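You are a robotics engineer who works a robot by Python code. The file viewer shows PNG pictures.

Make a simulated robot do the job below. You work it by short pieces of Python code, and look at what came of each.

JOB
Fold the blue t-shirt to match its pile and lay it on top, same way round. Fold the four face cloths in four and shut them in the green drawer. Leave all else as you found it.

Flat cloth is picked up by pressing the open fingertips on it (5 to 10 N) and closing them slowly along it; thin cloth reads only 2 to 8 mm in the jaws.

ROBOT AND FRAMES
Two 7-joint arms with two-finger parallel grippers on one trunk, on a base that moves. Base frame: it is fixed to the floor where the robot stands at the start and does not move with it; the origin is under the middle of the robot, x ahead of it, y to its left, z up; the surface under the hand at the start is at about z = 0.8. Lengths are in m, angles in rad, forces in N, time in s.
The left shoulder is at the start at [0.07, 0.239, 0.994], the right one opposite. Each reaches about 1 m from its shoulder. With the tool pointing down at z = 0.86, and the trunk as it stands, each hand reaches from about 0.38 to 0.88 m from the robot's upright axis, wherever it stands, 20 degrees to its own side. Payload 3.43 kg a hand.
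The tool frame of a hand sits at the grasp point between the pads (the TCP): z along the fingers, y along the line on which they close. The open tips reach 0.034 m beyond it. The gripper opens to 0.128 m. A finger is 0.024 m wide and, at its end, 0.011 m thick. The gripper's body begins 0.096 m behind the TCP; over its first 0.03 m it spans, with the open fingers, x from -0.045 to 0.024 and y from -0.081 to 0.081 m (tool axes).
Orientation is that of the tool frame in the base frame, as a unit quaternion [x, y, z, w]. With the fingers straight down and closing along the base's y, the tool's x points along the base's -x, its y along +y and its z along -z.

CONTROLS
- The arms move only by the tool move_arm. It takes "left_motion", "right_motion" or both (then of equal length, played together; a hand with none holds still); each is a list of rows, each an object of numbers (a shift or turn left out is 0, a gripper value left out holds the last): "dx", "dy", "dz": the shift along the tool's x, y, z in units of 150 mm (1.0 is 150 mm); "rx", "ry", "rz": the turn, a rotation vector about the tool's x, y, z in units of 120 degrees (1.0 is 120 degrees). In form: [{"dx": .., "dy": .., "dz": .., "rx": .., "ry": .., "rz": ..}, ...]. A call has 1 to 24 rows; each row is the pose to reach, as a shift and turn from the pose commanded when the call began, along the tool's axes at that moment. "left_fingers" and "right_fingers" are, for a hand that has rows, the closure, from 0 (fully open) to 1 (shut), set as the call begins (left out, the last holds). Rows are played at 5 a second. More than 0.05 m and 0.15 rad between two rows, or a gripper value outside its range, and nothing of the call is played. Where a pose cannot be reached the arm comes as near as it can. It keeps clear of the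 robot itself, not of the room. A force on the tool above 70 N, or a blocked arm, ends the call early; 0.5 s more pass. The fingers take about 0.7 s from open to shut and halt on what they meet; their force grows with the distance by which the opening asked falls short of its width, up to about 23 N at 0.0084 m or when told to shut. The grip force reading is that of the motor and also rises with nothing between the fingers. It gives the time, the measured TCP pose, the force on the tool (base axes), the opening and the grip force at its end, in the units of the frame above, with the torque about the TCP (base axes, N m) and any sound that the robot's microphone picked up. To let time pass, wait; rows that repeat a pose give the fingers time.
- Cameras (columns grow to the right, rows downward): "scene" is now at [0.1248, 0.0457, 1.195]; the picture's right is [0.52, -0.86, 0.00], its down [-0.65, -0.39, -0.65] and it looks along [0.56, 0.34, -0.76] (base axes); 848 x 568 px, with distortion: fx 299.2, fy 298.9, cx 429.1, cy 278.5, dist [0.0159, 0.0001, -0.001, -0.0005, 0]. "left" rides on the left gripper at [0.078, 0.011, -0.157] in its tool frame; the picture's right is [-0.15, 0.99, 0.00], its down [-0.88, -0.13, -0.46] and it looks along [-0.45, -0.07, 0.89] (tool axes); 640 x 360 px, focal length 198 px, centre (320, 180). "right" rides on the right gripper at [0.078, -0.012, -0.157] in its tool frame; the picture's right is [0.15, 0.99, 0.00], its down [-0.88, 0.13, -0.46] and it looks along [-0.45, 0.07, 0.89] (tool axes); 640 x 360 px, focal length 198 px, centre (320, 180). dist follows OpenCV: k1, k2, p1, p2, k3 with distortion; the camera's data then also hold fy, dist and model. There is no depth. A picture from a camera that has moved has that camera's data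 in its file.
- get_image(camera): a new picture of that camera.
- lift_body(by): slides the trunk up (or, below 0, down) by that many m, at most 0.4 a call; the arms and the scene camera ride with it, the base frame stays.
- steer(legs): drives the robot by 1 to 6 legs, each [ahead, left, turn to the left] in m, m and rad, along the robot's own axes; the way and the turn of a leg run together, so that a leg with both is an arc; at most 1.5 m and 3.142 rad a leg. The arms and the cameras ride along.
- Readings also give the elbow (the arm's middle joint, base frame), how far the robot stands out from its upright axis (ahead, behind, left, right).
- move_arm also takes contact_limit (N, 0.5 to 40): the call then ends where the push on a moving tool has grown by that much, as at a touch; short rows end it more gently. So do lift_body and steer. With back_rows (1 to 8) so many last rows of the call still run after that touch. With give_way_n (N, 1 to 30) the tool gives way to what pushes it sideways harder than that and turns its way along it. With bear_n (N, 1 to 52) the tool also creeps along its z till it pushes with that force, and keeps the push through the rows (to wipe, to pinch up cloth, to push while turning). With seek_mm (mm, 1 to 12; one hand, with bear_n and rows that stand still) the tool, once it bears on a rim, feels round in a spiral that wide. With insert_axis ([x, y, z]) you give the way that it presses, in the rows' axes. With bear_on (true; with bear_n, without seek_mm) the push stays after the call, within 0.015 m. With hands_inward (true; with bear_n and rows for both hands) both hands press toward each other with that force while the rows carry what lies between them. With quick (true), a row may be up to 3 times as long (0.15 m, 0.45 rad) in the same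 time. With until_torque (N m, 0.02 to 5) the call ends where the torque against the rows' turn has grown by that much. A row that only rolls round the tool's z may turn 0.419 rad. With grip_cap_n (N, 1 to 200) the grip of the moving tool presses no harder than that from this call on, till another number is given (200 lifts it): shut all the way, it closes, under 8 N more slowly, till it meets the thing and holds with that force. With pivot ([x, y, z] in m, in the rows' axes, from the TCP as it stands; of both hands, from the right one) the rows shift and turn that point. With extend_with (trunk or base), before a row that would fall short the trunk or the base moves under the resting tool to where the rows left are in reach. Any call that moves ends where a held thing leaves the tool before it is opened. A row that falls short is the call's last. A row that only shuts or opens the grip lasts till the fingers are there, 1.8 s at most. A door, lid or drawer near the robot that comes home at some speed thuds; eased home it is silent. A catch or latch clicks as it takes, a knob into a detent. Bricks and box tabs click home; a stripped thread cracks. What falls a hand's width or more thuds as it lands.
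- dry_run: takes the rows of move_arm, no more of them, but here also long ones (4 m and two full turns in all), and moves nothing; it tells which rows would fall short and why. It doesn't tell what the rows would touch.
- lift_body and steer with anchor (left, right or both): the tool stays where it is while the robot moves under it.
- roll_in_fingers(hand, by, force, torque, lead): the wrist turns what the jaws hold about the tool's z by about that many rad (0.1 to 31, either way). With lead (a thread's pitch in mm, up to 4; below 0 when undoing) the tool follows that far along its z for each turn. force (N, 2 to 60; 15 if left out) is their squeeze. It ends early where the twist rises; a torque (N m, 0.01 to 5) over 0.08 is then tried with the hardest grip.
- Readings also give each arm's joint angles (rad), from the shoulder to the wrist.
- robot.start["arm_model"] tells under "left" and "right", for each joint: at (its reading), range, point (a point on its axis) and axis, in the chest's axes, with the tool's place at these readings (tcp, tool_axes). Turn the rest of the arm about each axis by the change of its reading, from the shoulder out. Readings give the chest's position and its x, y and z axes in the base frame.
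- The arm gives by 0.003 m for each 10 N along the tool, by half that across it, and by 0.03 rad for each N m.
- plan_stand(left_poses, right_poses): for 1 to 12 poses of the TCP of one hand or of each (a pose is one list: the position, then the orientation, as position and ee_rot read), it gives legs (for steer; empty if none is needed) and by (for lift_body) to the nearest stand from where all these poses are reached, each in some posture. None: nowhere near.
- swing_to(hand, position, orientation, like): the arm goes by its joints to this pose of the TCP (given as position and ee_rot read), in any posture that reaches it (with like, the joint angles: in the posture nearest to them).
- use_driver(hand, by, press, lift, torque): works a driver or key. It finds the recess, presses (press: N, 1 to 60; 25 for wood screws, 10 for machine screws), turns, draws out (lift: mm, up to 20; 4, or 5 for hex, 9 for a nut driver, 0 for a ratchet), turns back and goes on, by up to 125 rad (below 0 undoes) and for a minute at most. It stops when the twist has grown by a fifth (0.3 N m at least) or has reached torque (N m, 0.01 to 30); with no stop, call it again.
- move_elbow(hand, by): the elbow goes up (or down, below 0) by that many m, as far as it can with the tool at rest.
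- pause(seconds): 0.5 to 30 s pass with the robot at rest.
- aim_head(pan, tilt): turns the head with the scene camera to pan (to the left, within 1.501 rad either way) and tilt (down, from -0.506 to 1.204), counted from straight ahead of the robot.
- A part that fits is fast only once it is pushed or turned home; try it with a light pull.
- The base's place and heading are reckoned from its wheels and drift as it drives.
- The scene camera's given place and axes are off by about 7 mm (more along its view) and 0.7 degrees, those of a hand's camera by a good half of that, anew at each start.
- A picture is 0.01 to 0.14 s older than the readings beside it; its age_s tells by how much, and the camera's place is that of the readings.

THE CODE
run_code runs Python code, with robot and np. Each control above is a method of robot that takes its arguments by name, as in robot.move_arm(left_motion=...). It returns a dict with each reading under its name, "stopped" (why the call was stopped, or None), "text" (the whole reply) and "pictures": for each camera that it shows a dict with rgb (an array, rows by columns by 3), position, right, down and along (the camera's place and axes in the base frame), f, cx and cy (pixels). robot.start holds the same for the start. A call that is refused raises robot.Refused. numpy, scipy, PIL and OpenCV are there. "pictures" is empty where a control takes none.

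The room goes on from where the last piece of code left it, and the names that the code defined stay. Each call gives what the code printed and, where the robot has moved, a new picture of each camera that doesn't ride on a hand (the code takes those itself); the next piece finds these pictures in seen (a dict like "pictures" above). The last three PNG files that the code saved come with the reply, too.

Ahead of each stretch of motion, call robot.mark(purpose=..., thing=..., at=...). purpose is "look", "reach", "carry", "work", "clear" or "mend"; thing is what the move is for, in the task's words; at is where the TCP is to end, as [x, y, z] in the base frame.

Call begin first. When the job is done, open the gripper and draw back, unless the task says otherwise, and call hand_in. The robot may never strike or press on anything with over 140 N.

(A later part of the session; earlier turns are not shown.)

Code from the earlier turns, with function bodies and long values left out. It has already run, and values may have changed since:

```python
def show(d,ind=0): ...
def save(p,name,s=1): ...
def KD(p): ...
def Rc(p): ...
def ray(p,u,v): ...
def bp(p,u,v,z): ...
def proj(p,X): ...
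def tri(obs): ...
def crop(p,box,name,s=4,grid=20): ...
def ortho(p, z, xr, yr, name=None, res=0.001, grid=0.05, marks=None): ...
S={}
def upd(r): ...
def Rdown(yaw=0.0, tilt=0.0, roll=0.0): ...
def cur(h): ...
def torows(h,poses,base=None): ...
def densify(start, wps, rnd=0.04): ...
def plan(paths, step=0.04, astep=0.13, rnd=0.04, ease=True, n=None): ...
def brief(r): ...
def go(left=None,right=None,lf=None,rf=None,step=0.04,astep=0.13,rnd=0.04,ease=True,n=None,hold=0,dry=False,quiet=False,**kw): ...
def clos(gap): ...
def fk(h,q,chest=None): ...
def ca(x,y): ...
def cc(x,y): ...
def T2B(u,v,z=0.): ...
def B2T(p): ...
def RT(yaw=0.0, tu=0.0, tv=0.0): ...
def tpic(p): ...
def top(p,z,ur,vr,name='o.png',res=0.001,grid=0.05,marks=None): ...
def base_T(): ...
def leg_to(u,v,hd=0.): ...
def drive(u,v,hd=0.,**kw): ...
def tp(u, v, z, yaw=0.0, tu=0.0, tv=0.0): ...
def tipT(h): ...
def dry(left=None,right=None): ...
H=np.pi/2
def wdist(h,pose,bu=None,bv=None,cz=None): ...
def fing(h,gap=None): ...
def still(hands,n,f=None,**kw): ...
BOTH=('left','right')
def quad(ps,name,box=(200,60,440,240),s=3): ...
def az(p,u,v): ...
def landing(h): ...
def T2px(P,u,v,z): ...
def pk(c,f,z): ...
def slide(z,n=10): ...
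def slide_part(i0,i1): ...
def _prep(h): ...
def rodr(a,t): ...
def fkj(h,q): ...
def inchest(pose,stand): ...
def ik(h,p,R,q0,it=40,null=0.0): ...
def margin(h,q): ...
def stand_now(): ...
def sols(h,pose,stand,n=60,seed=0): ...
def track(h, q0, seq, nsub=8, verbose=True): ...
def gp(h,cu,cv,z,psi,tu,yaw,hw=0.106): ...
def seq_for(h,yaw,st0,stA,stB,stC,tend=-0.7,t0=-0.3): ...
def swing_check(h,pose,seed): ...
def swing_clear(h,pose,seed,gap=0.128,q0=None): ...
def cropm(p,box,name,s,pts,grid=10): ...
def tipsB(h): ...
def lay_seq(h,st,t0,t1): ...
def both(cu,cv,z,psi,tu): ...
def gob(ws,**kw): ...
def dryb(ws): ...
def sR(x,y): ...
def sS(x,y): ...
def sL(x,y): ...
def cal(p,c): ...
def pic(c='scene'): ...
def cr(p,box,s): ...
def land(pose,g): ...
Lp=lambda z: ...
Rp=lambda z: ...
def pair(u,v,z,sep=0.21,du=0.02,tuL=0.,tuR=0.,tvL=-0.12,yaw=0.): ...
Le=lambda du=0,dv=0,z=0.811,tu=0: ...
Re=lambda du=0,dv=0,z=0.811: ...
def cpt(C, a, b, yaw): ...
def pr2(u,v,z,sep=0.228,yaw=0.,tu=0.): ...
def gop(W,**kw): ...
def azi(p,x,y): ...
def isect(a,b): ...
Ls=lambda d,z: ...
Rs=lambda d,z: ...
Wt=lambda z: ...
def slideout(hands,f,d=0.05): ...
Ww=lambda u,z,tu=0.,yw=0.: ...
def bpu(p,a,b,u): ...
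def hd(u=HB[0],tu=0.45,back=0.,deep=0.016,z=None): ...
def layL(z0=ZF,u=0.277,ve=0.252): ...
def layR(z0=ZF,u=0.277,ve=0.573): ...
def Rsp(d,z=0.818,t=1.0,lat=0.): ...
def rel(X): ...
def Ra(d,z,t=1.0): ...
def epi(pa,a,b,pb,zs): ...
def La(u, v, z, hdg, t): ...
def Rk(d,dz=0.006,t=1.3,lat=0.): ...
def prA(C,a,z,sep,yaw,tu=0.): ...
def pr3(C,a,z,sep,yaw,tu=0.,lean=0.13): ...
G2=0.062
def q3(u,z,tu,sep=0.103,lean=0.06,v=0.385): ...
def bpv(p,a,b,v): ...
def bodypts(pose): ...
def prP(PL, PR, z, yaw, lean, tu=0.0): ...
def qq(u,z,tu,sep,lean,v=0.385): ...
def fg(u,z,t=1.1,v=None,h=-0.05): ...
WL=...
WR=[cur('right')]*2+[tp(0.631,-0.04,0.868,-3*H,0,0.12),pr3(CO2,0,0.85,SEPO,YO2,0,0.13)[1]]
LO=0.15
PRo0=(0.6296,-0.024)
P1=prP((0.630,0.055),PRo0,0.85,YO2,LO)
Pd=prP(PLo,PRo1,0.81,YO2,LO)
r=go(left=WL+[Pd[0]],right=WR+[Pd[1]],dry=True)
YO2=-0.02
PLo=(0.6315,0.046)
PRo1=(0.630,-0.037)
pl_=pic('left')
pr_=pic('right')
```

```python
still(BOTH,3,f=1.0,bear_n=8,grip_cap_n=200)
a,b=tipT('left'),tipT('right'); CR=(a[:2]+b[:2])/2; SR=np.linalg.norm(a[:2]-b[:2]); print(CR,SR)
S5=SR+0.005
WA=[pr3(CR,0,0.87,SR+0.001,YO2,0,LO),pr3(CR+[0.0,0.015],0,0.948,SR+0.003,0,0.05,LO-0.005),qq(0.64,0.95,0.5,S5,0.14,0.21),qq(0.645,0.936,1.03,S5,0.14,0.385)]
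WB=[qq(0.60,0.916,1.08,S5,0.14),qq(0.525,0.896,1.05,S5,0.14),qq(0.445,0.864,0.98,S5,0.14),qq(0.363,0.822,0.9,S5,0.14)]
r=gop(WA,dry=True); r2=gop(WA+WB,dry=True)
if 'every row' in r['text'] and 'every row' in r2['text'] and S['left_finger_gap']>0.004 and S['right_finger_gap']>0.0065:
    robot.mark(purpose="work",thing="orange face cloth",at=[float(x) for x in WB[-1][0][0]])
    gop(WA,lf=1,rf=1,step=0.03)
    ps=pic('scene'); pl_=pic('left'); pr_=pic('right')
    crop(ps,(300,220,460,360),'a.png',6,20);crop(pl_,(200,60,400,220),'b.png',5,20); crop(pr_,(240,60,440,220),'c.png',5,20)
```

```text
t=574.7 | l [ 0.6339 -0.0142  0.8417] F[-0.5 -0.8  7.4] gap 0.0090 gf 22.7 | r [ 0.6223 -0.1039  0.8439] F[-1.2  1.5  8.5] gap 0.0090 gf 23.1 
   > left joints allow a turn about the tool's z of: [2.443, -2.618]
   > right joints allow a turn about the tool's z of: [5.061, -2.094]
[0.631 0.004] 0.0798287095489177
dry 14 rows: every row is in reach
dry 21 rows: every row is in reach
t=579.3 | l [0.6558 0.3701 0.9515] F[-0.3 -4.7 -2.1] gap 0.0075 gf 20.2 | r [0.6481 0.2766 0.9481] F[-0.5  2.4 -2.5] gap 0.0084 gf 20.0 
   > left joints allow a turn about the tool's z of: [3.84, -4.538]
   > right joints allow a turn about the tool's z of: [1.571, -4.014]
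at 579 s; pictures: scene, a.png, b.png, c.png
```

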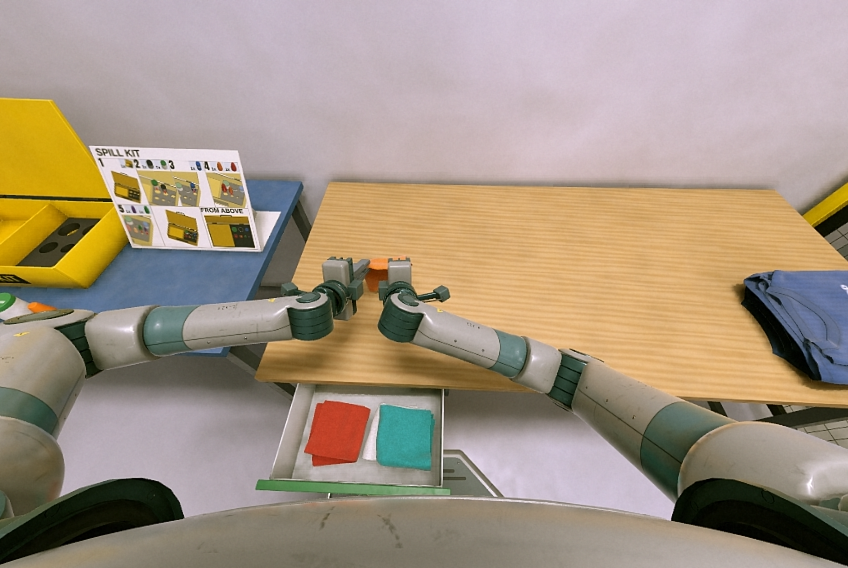

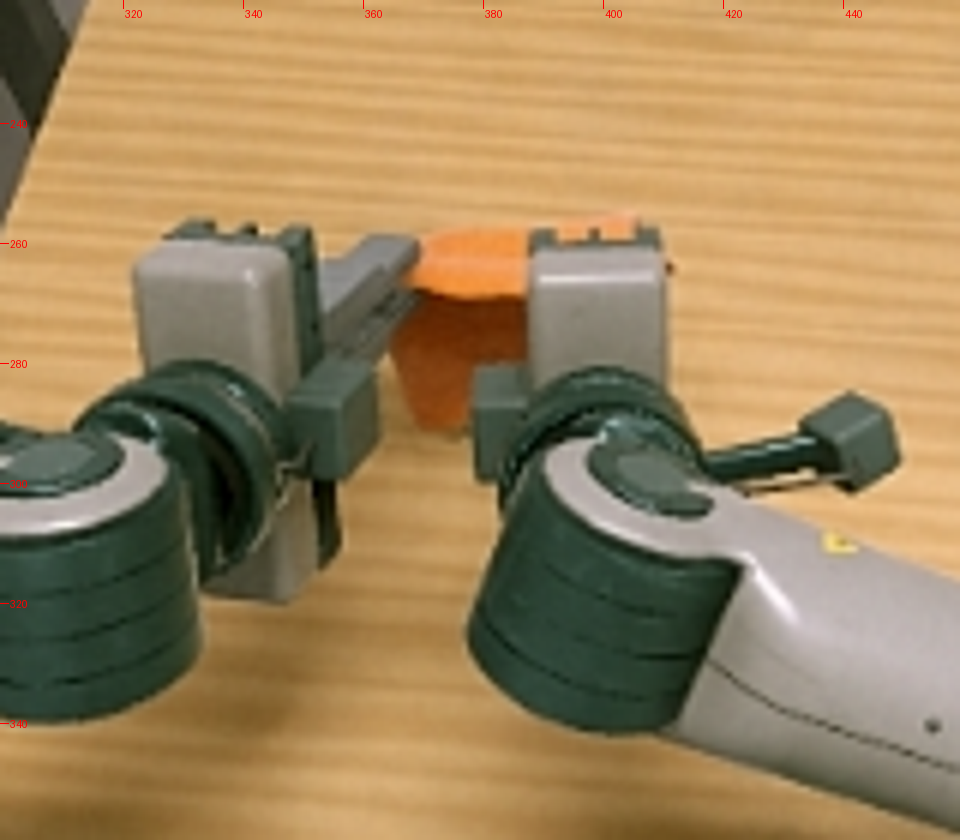

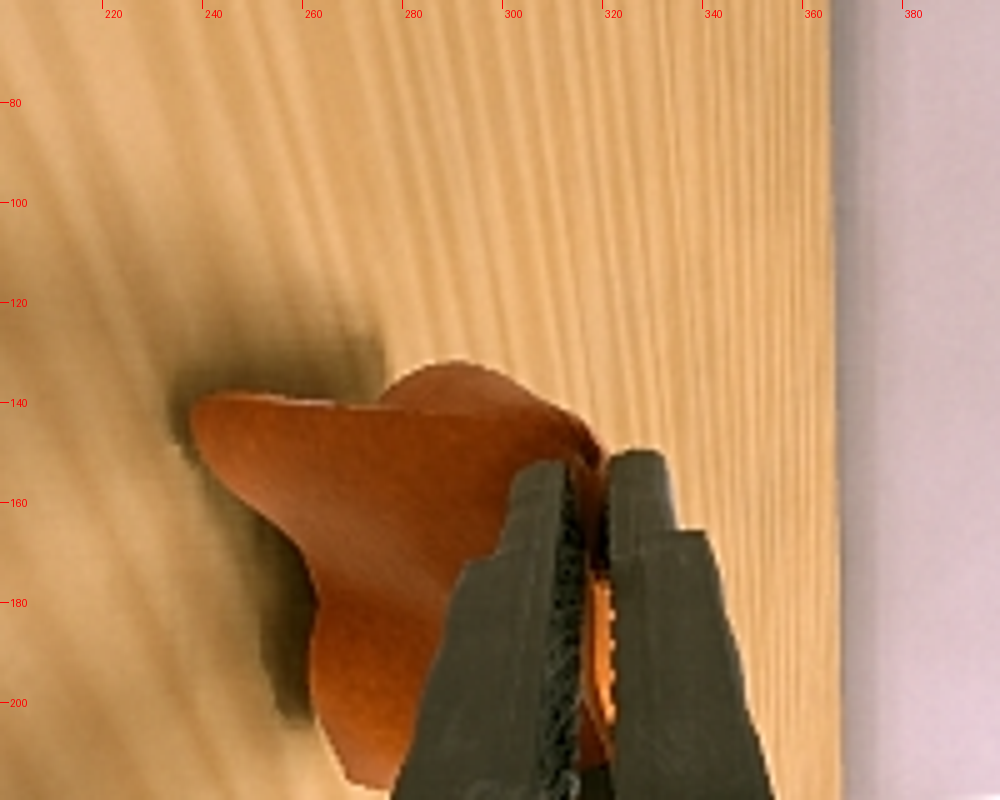

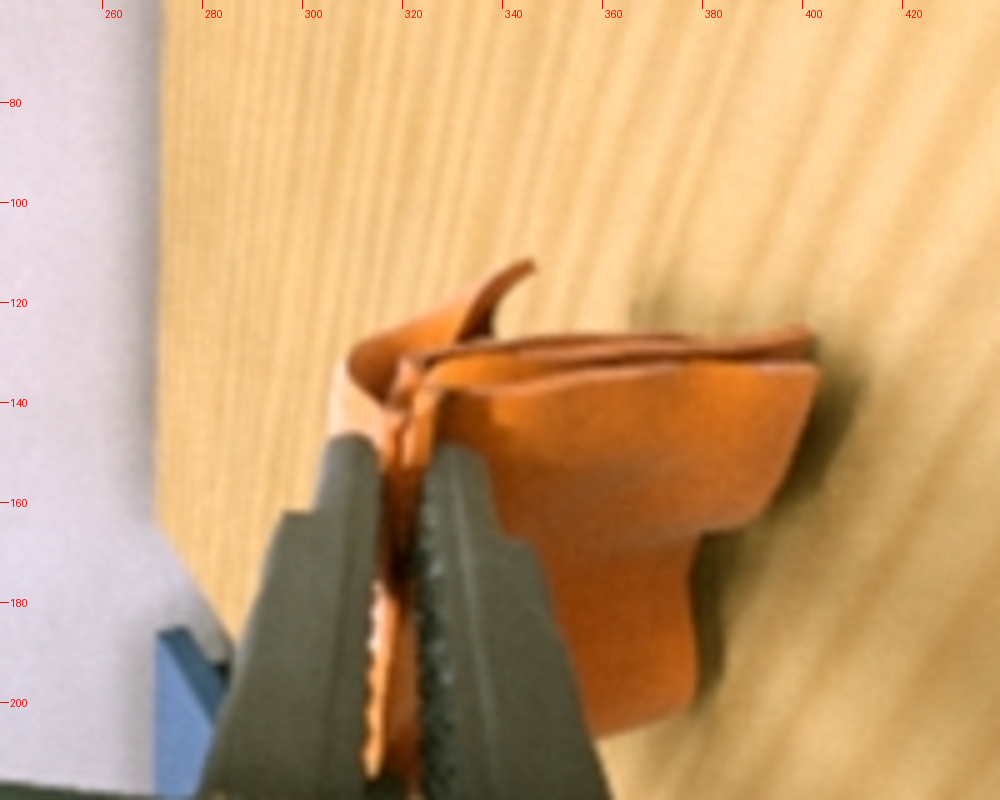

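```python
gop(WB,step=0.025)
ps=pic('scene'); pl_=pic('left'); pr_=pic('right')
top(ps,0.81,(0.28,0.60),(0.22,0.54),'a.png',0.0004);crop(pl_,(260,90,400,230),'b.png',7,10); crop(pr_,(240,80,380,220),'c.png',7,10)
```

```text
t=583.5 | l [0.3785 0.3944 0.8422] F[ 1.3 -1.9 -1.7] gap 0.0075 gf 20.2 | r [0.3686 0.3024 0.8417] F[-0.4  1.5 -2.2] gap 0.0081 gf 20.6 
   > left joints allow a turn about the tool's z of: [3.665, -4.887]
   > right joints allow a turn about the tool's z of: [2.269, -3.491]
at 584 s; pictures: scene, a.png, b.png, c.png
```

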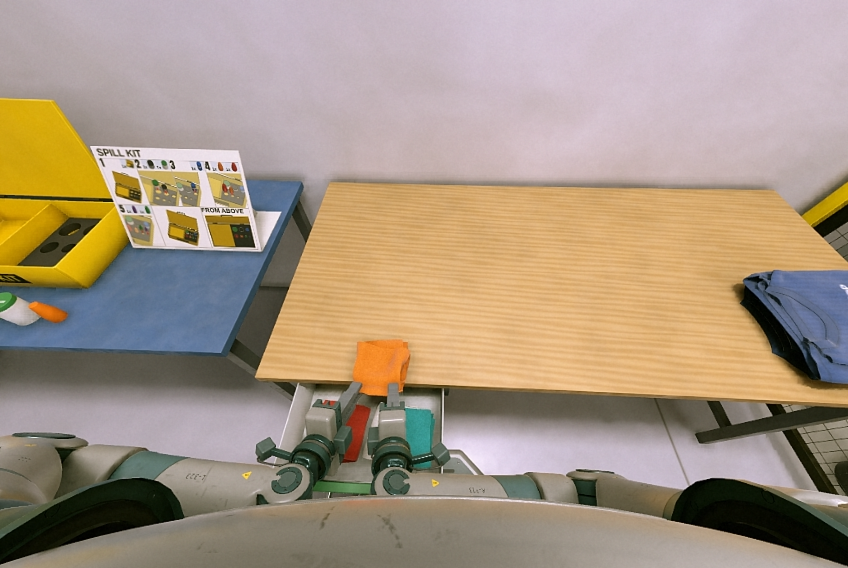

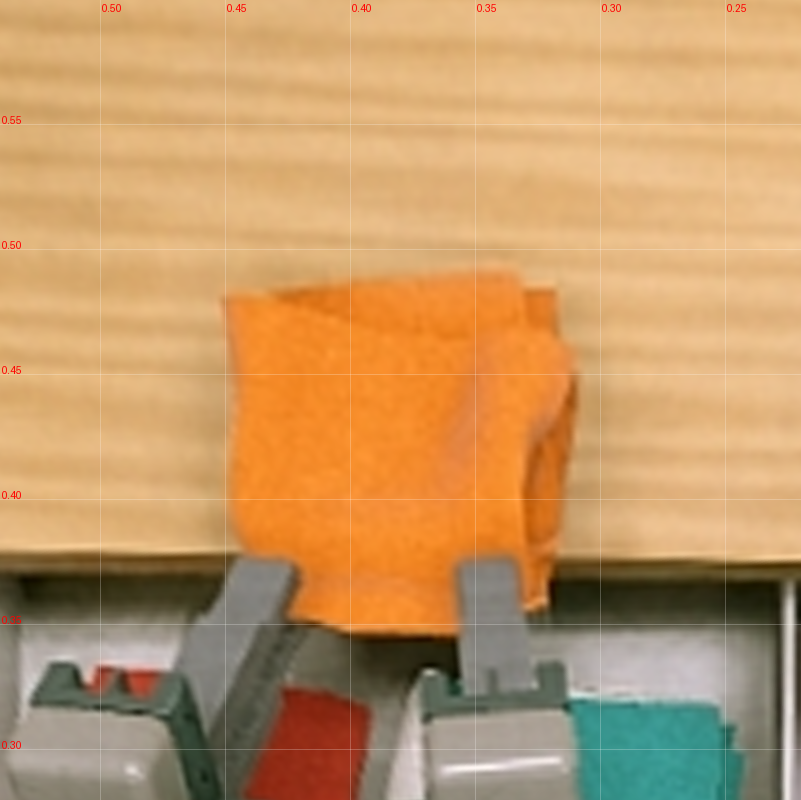

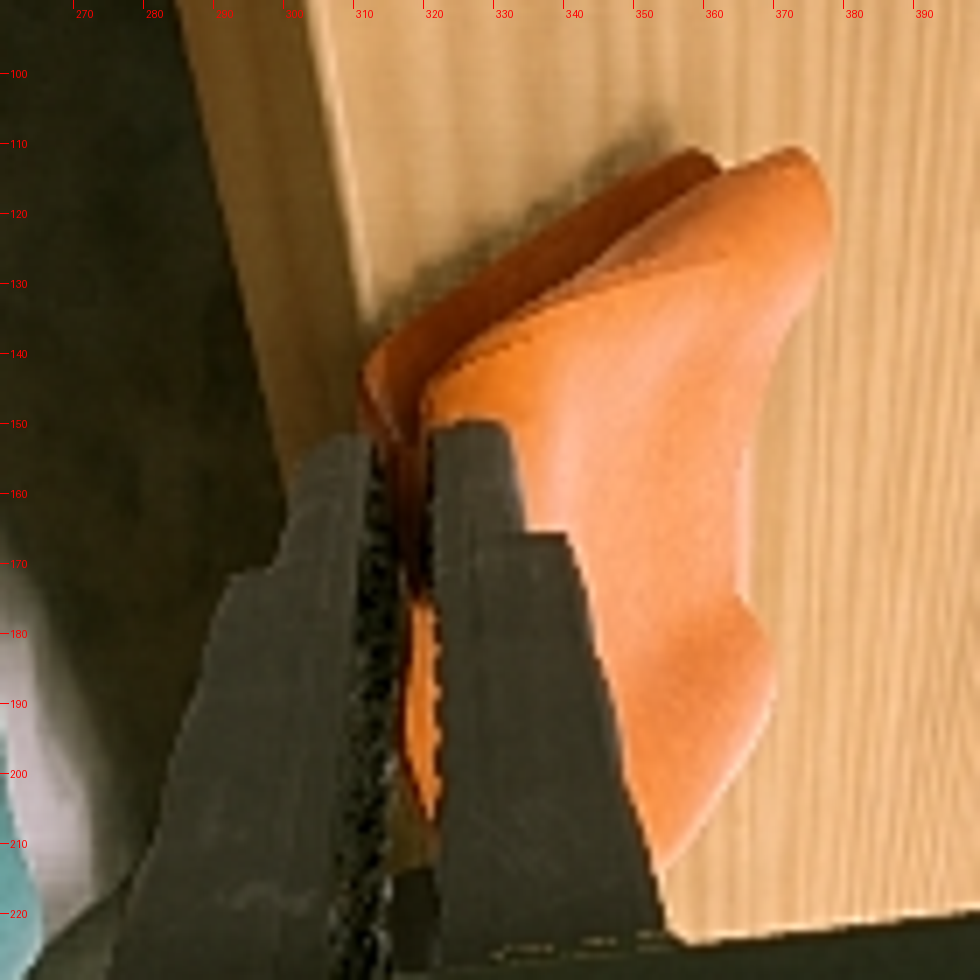

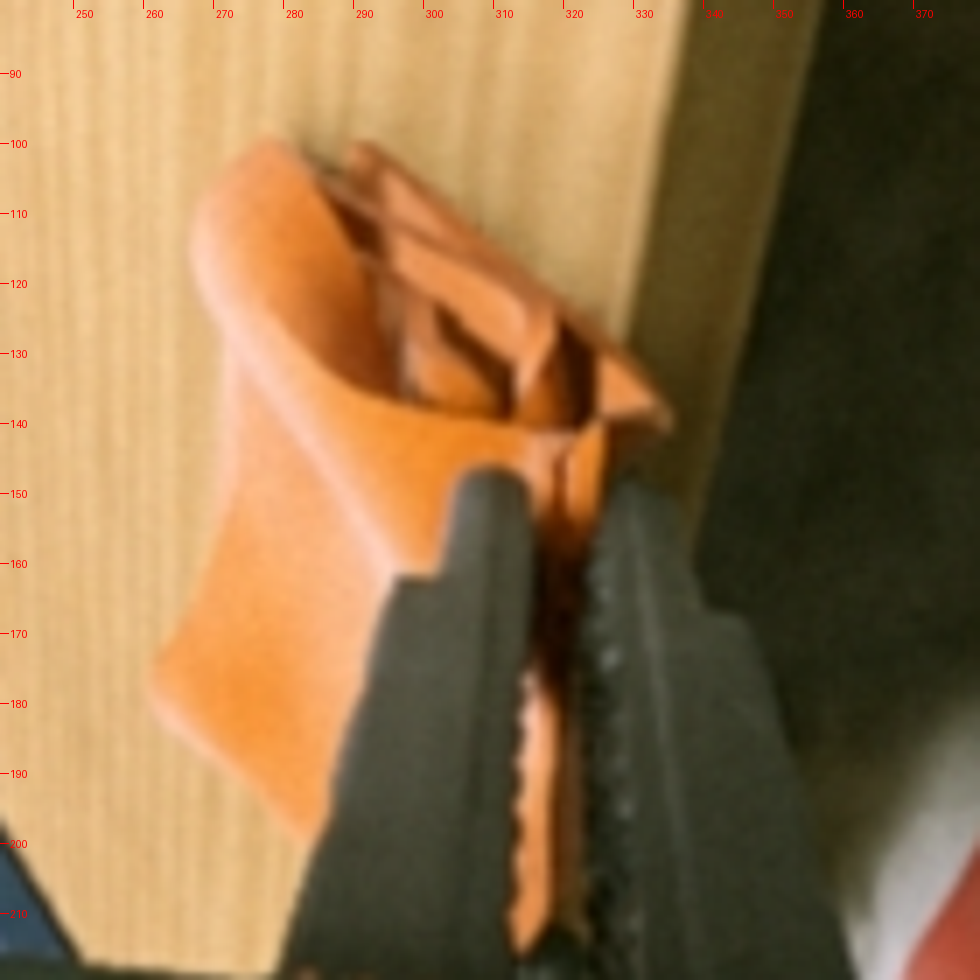

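```python
robot.mark(purpose="clear",thing="orange face cloth",at=[float(x) for x in q3(0.33,0.847,0.9)[0][0]])
slideout(BOTH,clos(0.034),0.04)
ps=pic('scene'); pl_=pic('left'); pr_=pic('right')
top(ps,0.812,(0.28,0.60),(0.22,0.54),'a.png',0.0004);crop(pl_,(260,90,400,230),'b.png',7,10); crop(pr_,(240,80,380,220),'c.png',7,10)
```

```text
t=585.4 | l [0.3484 0.4031 0.8669] F[ 0.8 -1.2 -2.7] gap 0.0345 gf 0.0 | r [0.3378 0.2994 0.8658] F[-0.2  0.6 -2.8] gap 0.0342 gf 0.1 
   > left joints allow a turn about the tool's z of: [3.491, -5.061]
   > right joints allow a turn about the tool's z of: [2.094, -3.142]
at 585 s; pictures: scene, a.png, b.png, c.png
```

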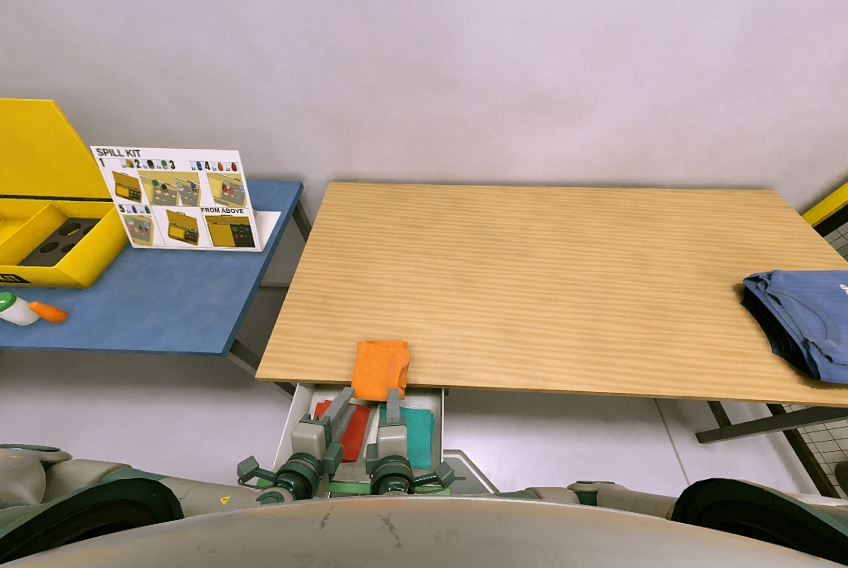

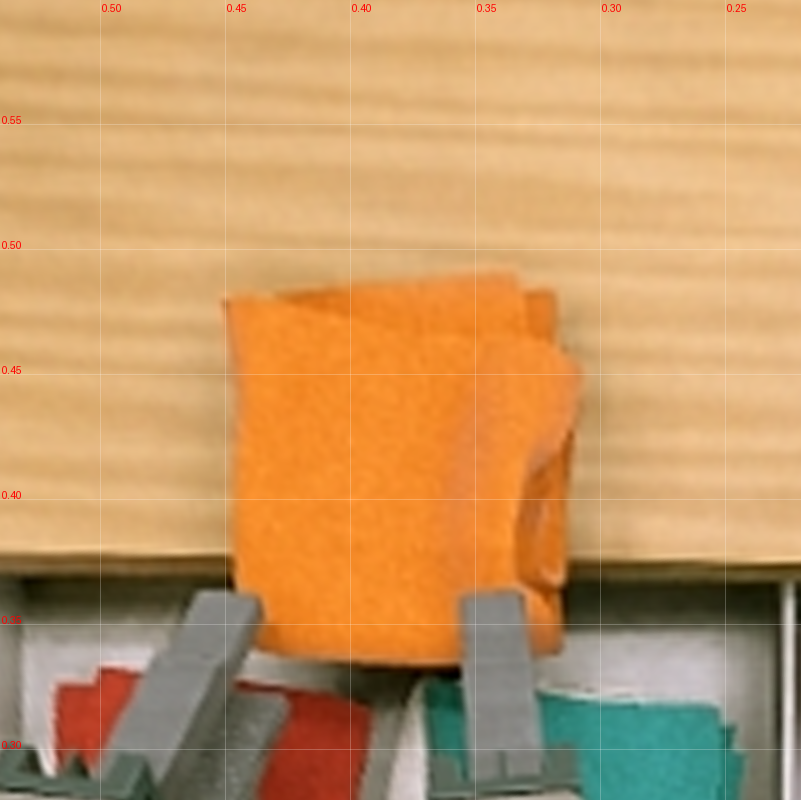

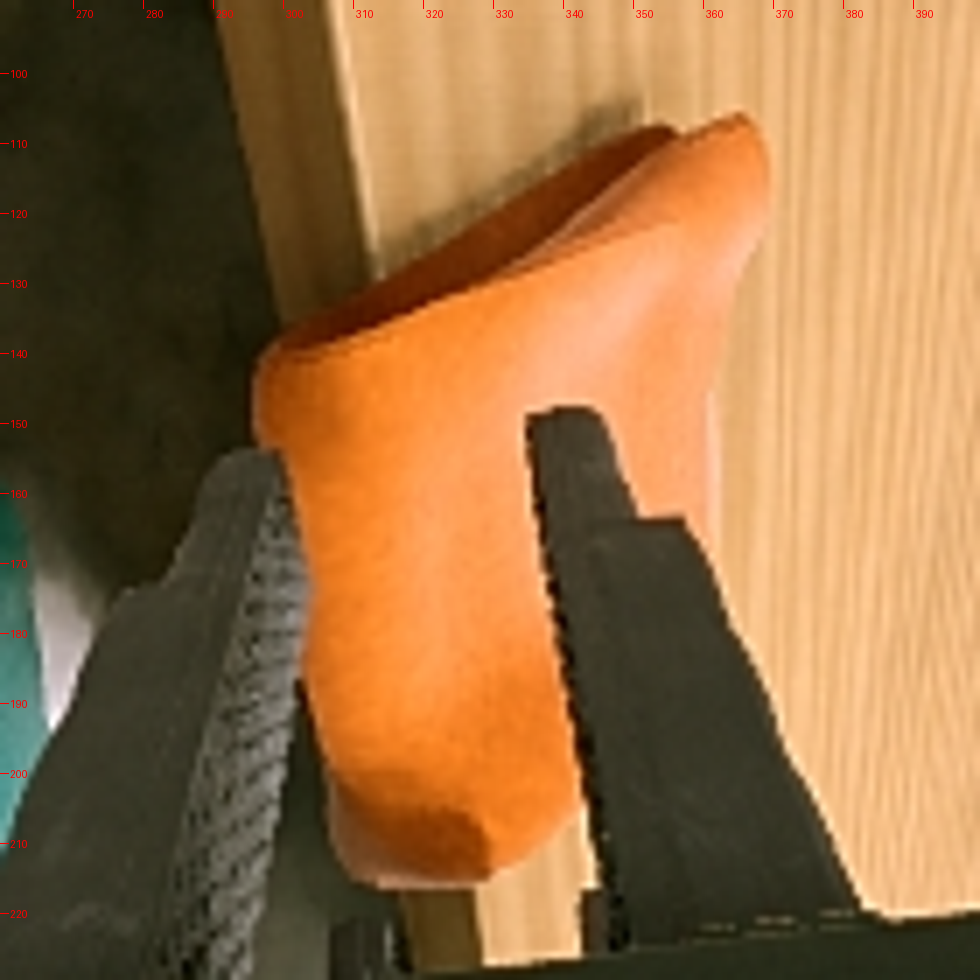

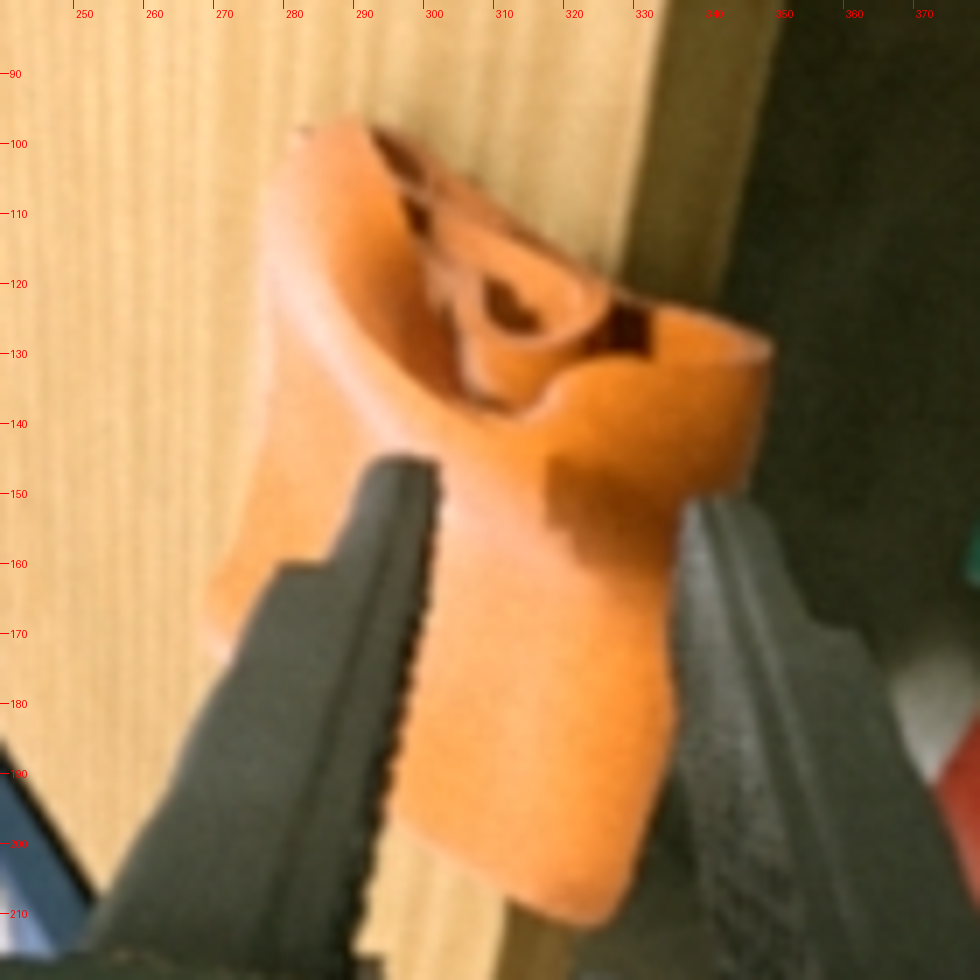

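```python
print(np.round(bpv(pr_,310,139,0.335),3),np.round(bpv(pr_,350,129,0.316),3),np.round(bpv(pr_,326,122,0.316),3),np.round(bpv(pl_,296,146,0.44),3))
VG=0.383
WL=[tp(0.325,0.425,0.845,-H,0.93,-0.09),fg(0.312,0.823,1.08,h=0),fg(0.316,0.813,h=0)]
WR=[tp(0.385,0.275,0.925,-3*H,0.75,0.17),tp(0.47,0.10,0.96,-3*H,0.35,0.15),tp(0.47,-0.08,0.98,-3*H,0.15,0.1)]
r=go(left=WL,right=WR,dry=True)
if 'every row' in r['text']:
    robot.mark(purpose="reach",thing="orange face cloth",at=[float(x) for x in fg(0.37,0.811,h=0)[0]])
    go(left=WL,right=WR,lf=clos(0.062))
    ps=pic('scene'); pl_=pic('left'); pr_=pic('right')
    crop(ps,(325,330,435,435),'a.png',8,10);crop(pl_,(240,70,400,220),'b.png',6,10)
```

```text
[0.374 0.335 0.828] [0.347 0.316 0.792] [0.374 0.316 0.807] [0.339 0.44  0.808]
dry 14 rows: right hand would fall short: row 5, 6, 7, 8, 9, 10, 11, 12, 13, 14 (row 5: joint 4 at its end (1 is at the shoulder); short by 0.011 m and 0.017 rad; another posture of the arm reaches the last pose; with extend_with the robot looks for a place from which the rows are in reach)
at 585 s; pictures: scene
```

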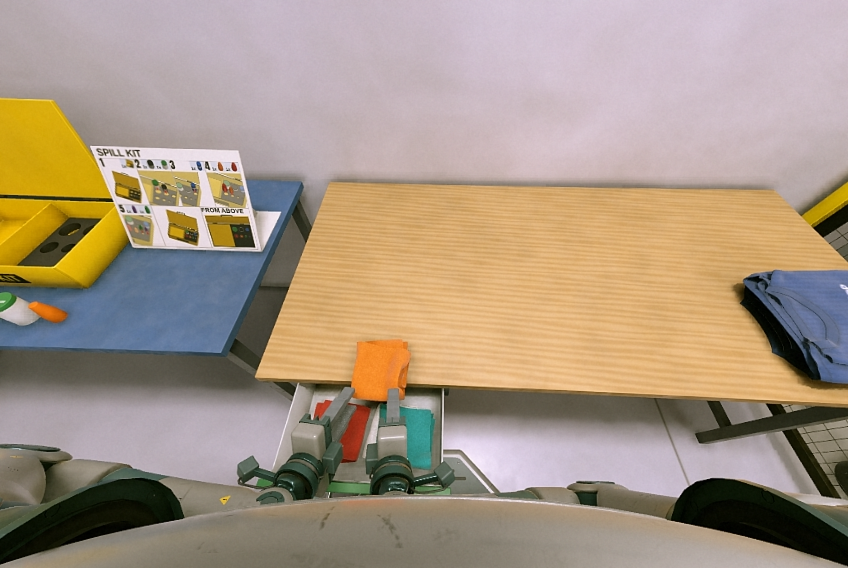

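```python
WR=[tp(0.41,0.28,0.917,-3*H,0.72,0.15),tp(0.52,0.13,0.93,-3*H,0.3,0.12),tp(0.55,-0.03,0.95,-3*H,0.15,0.1)]
r=go(left=WL,right=WR,dry=True)
if 'every row' in r['text']:
    robot.mark(purpose="reach",thing="orange face cloth",at=[float(x) for x in fg(0.37,0.811,h=0)[0]])
    go(left=WL,right=WR,lf=clos(0.062))
    ps=pic('scene'); pl_=pic('left'); pr_=pic('right')
    crop(ps,(325,330,435,435),'a.png',8,10);crop(pl_,(240,70,400,220),'b.png',6,10)
```

```text
dry 13 rows: every row is in reach
t=589.5 | l [0.3219 0.3527 0.8282] F[ 0.6 -2.  -1.6] gap 0.0615 gf 0.1 | r [ 0.5373 -0.0884  0.9829] F[-0.6  0.1 -0.8] gap 0.0342 gf 0.1 
   > left joints allow a turn about the tool's z of: [3.316, -3.142]
   > right joints allow a turn about the tool's z of: [3.84, -2.443]
at 590 s; pictures: scene, a.png, b.png
```

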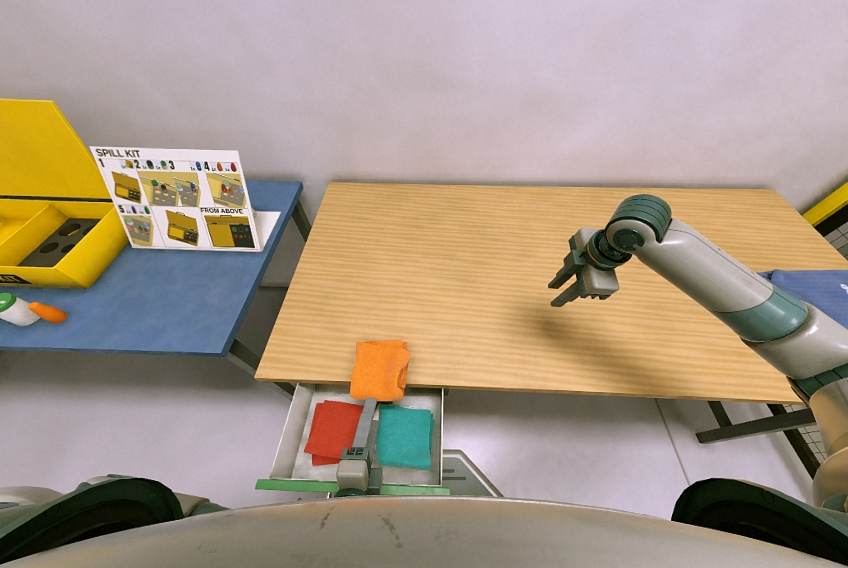

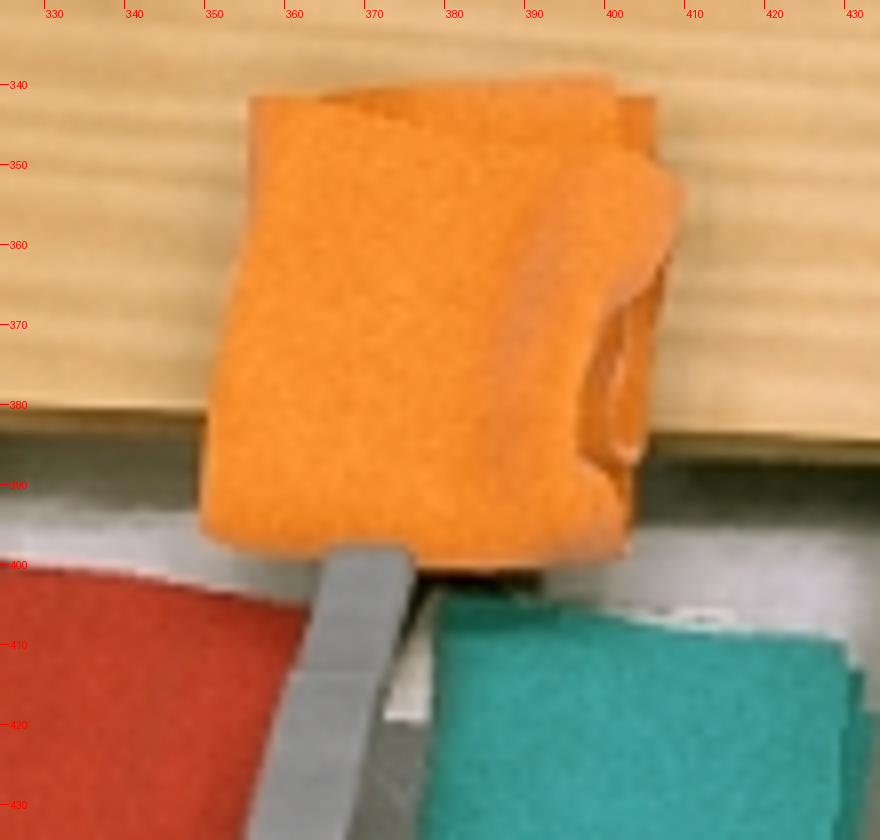

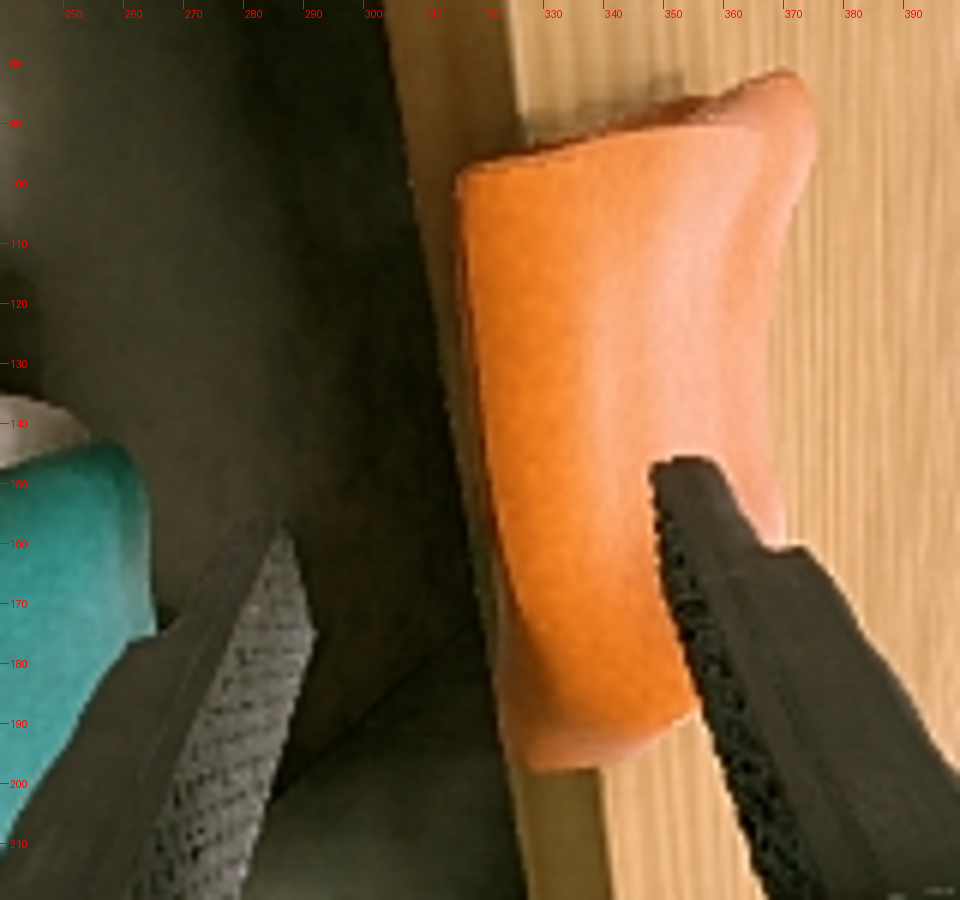

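```python
go(left=[fg(0.371,0.812,h=0)],step=0.02)
still(['left'],5,f=1.0,grip_cap_n=200)
ps=pic('scene'); pl_=pic('left')
crop(ps,(325,330,435,435),'c.png',8,10)
UD=0.292
WC=[tp(0.358,0.405,0.845,-H+0.1,0.82,0.2),tp(0.32,0.52,0.88,-0.8,0.3,0.55),tp(UD,0.63,0.885,-0.15,0.03,0.72),tp(UD,0.675,0.862,0,0,0.76),tp(UD,0.675,0.795,0,0,0.82)]
WD=[tp(UD,0.575,0.785,0,0,0.88),tp(UD,0.535,0.762,0,0,0.86),tp(UD,0.502,0.722,0,0,0.78),tp(UD,0.464,0.691,0,0,0.70)]
r=go(left=WC+WD,dry=True)
for w in WD[-2:]:
    P=bodypts(w); print(np.round(P[[0,4]],3))
if 'every row' in r['text'] and S['left_finger_gap']>0.008:
    robot.mark(purpose="carry",thing="orange face cloth",at=[float(x) for x in WD[-1][0]])
    go(left=WC+WD[:1],step=0.033,rnd=0.03)
    ps=pic('scene'); pl_=pic('left')
    crop(ps,(220,360,400,500),'a.png',6,10);crop(pl_,(220,40,420,240),'b.png',5,10)
```

```text
t=590.8 | l [0.3776 0.3464 0.8279] F[ 0.5 -1.5 -2.1] gap 0.0615 gf 0.1 | r [ 0.5374 -0.0881  0.9826] F[-0.3  0.2 -0.7] gap 0.0342 gf 0.1 
   > left joints allow a turn about the tool's z of: [3.491, -4.363]
t=592.6 | l [0.3773 0.347  0.8276] F[ 0.9 -1.2 -2. ] gap 0.0132 gf 23.1 | r [ 0.5374 -0.0882  0.9826] F[-0.6  0.1 -0.7] gap 0.0342 gf 0.0 
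   > left joints allow a turn about the tool's z of: [3.491, -4.363]
dry 23 rows: every row is in reach
[[0.337 0.353 0.757]
 [0.337 0.308 0.803]]
[[0.337 0.318 0.738]
 [0.337 0.277 0.787]]
t=597.4 | l [0.3455 0.5163 0.8065] F[ 1.7 -0.6  0.4] gap 0.0108 gf 21.2 | r [ 0.5374 -0.0885  0.9825] F[-0.3  0.2 -0.2] gap 0.0342 gf 0.1 
   > left joints allow a turn about the tool's z of: [3.142, 0.0]
at 598 s; pictures: scene, c.png, a.png, b.png
```

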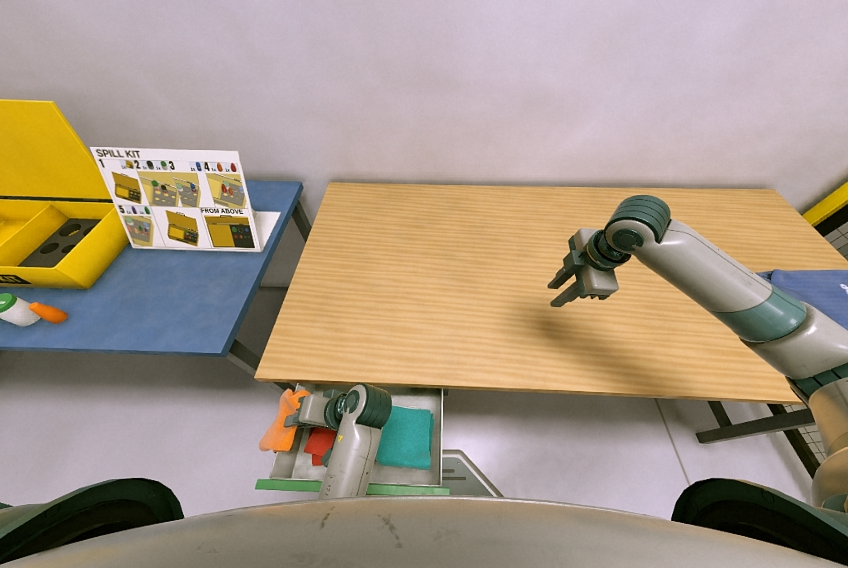

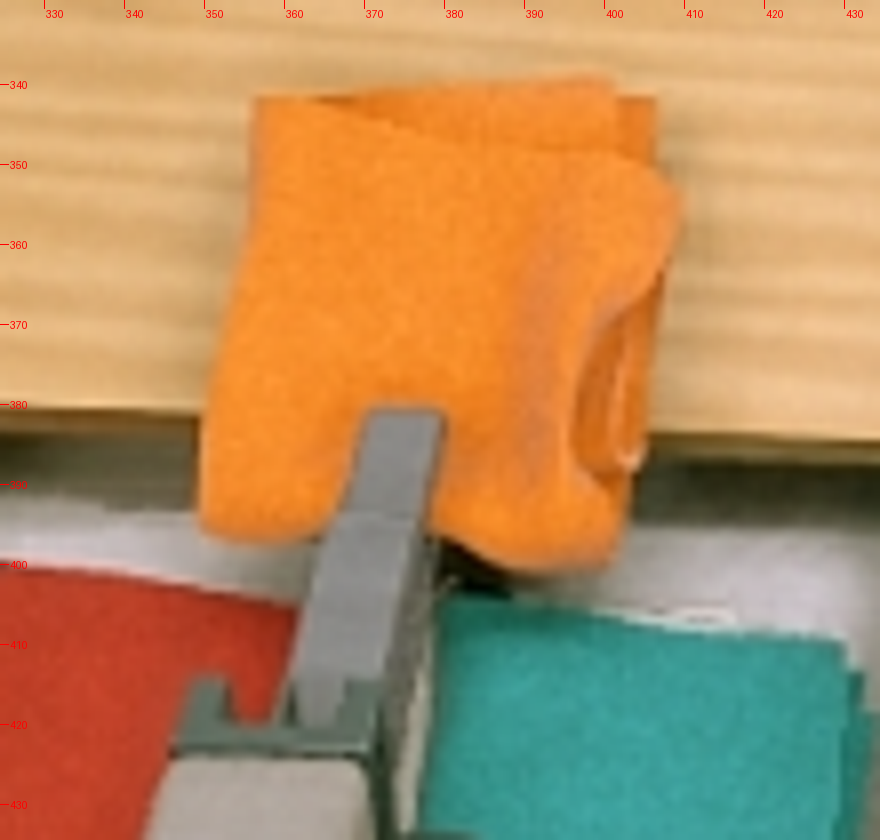

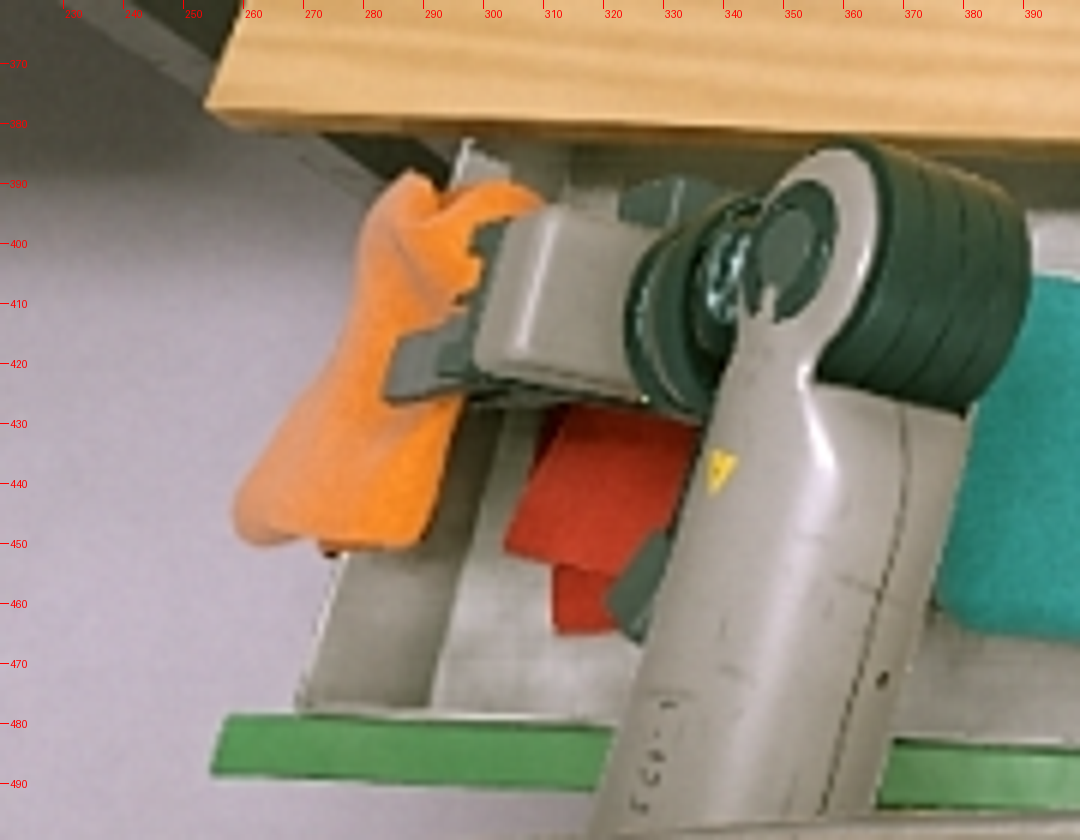

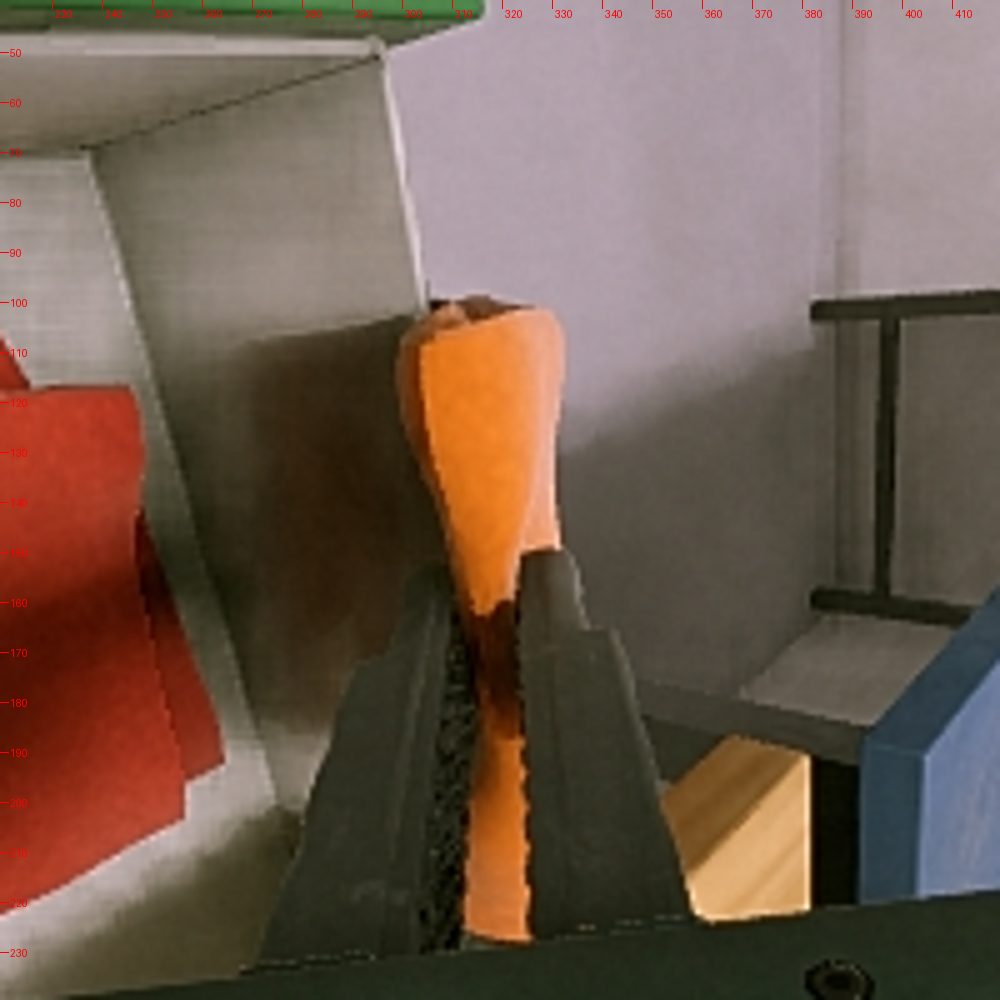

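```python
go(left=WD[1:],step=0.022,rnd=0.02)
ps=pic('scene'); pl_=pic('left')
crop(ps,(270,370,450,500),'a.png',6,10);crop(pl_,(220,40,420,240),'b.png',5,10)
```

```text
t=600.9 | l [0.3344 0.4112 0.7174] F[ 1.5 -0.3  0.4] gap 0.0105 gf 21.4 | r [ 0.5374 -0.0886  0.9826] F[-0.4  0.4 -0.1] gap 0.0342 gf 0.1 
   > left joints allow a turn about the tool's z of: [3.491, 0.0]
at 601 s; pictures: scene, a.png, b.png
```

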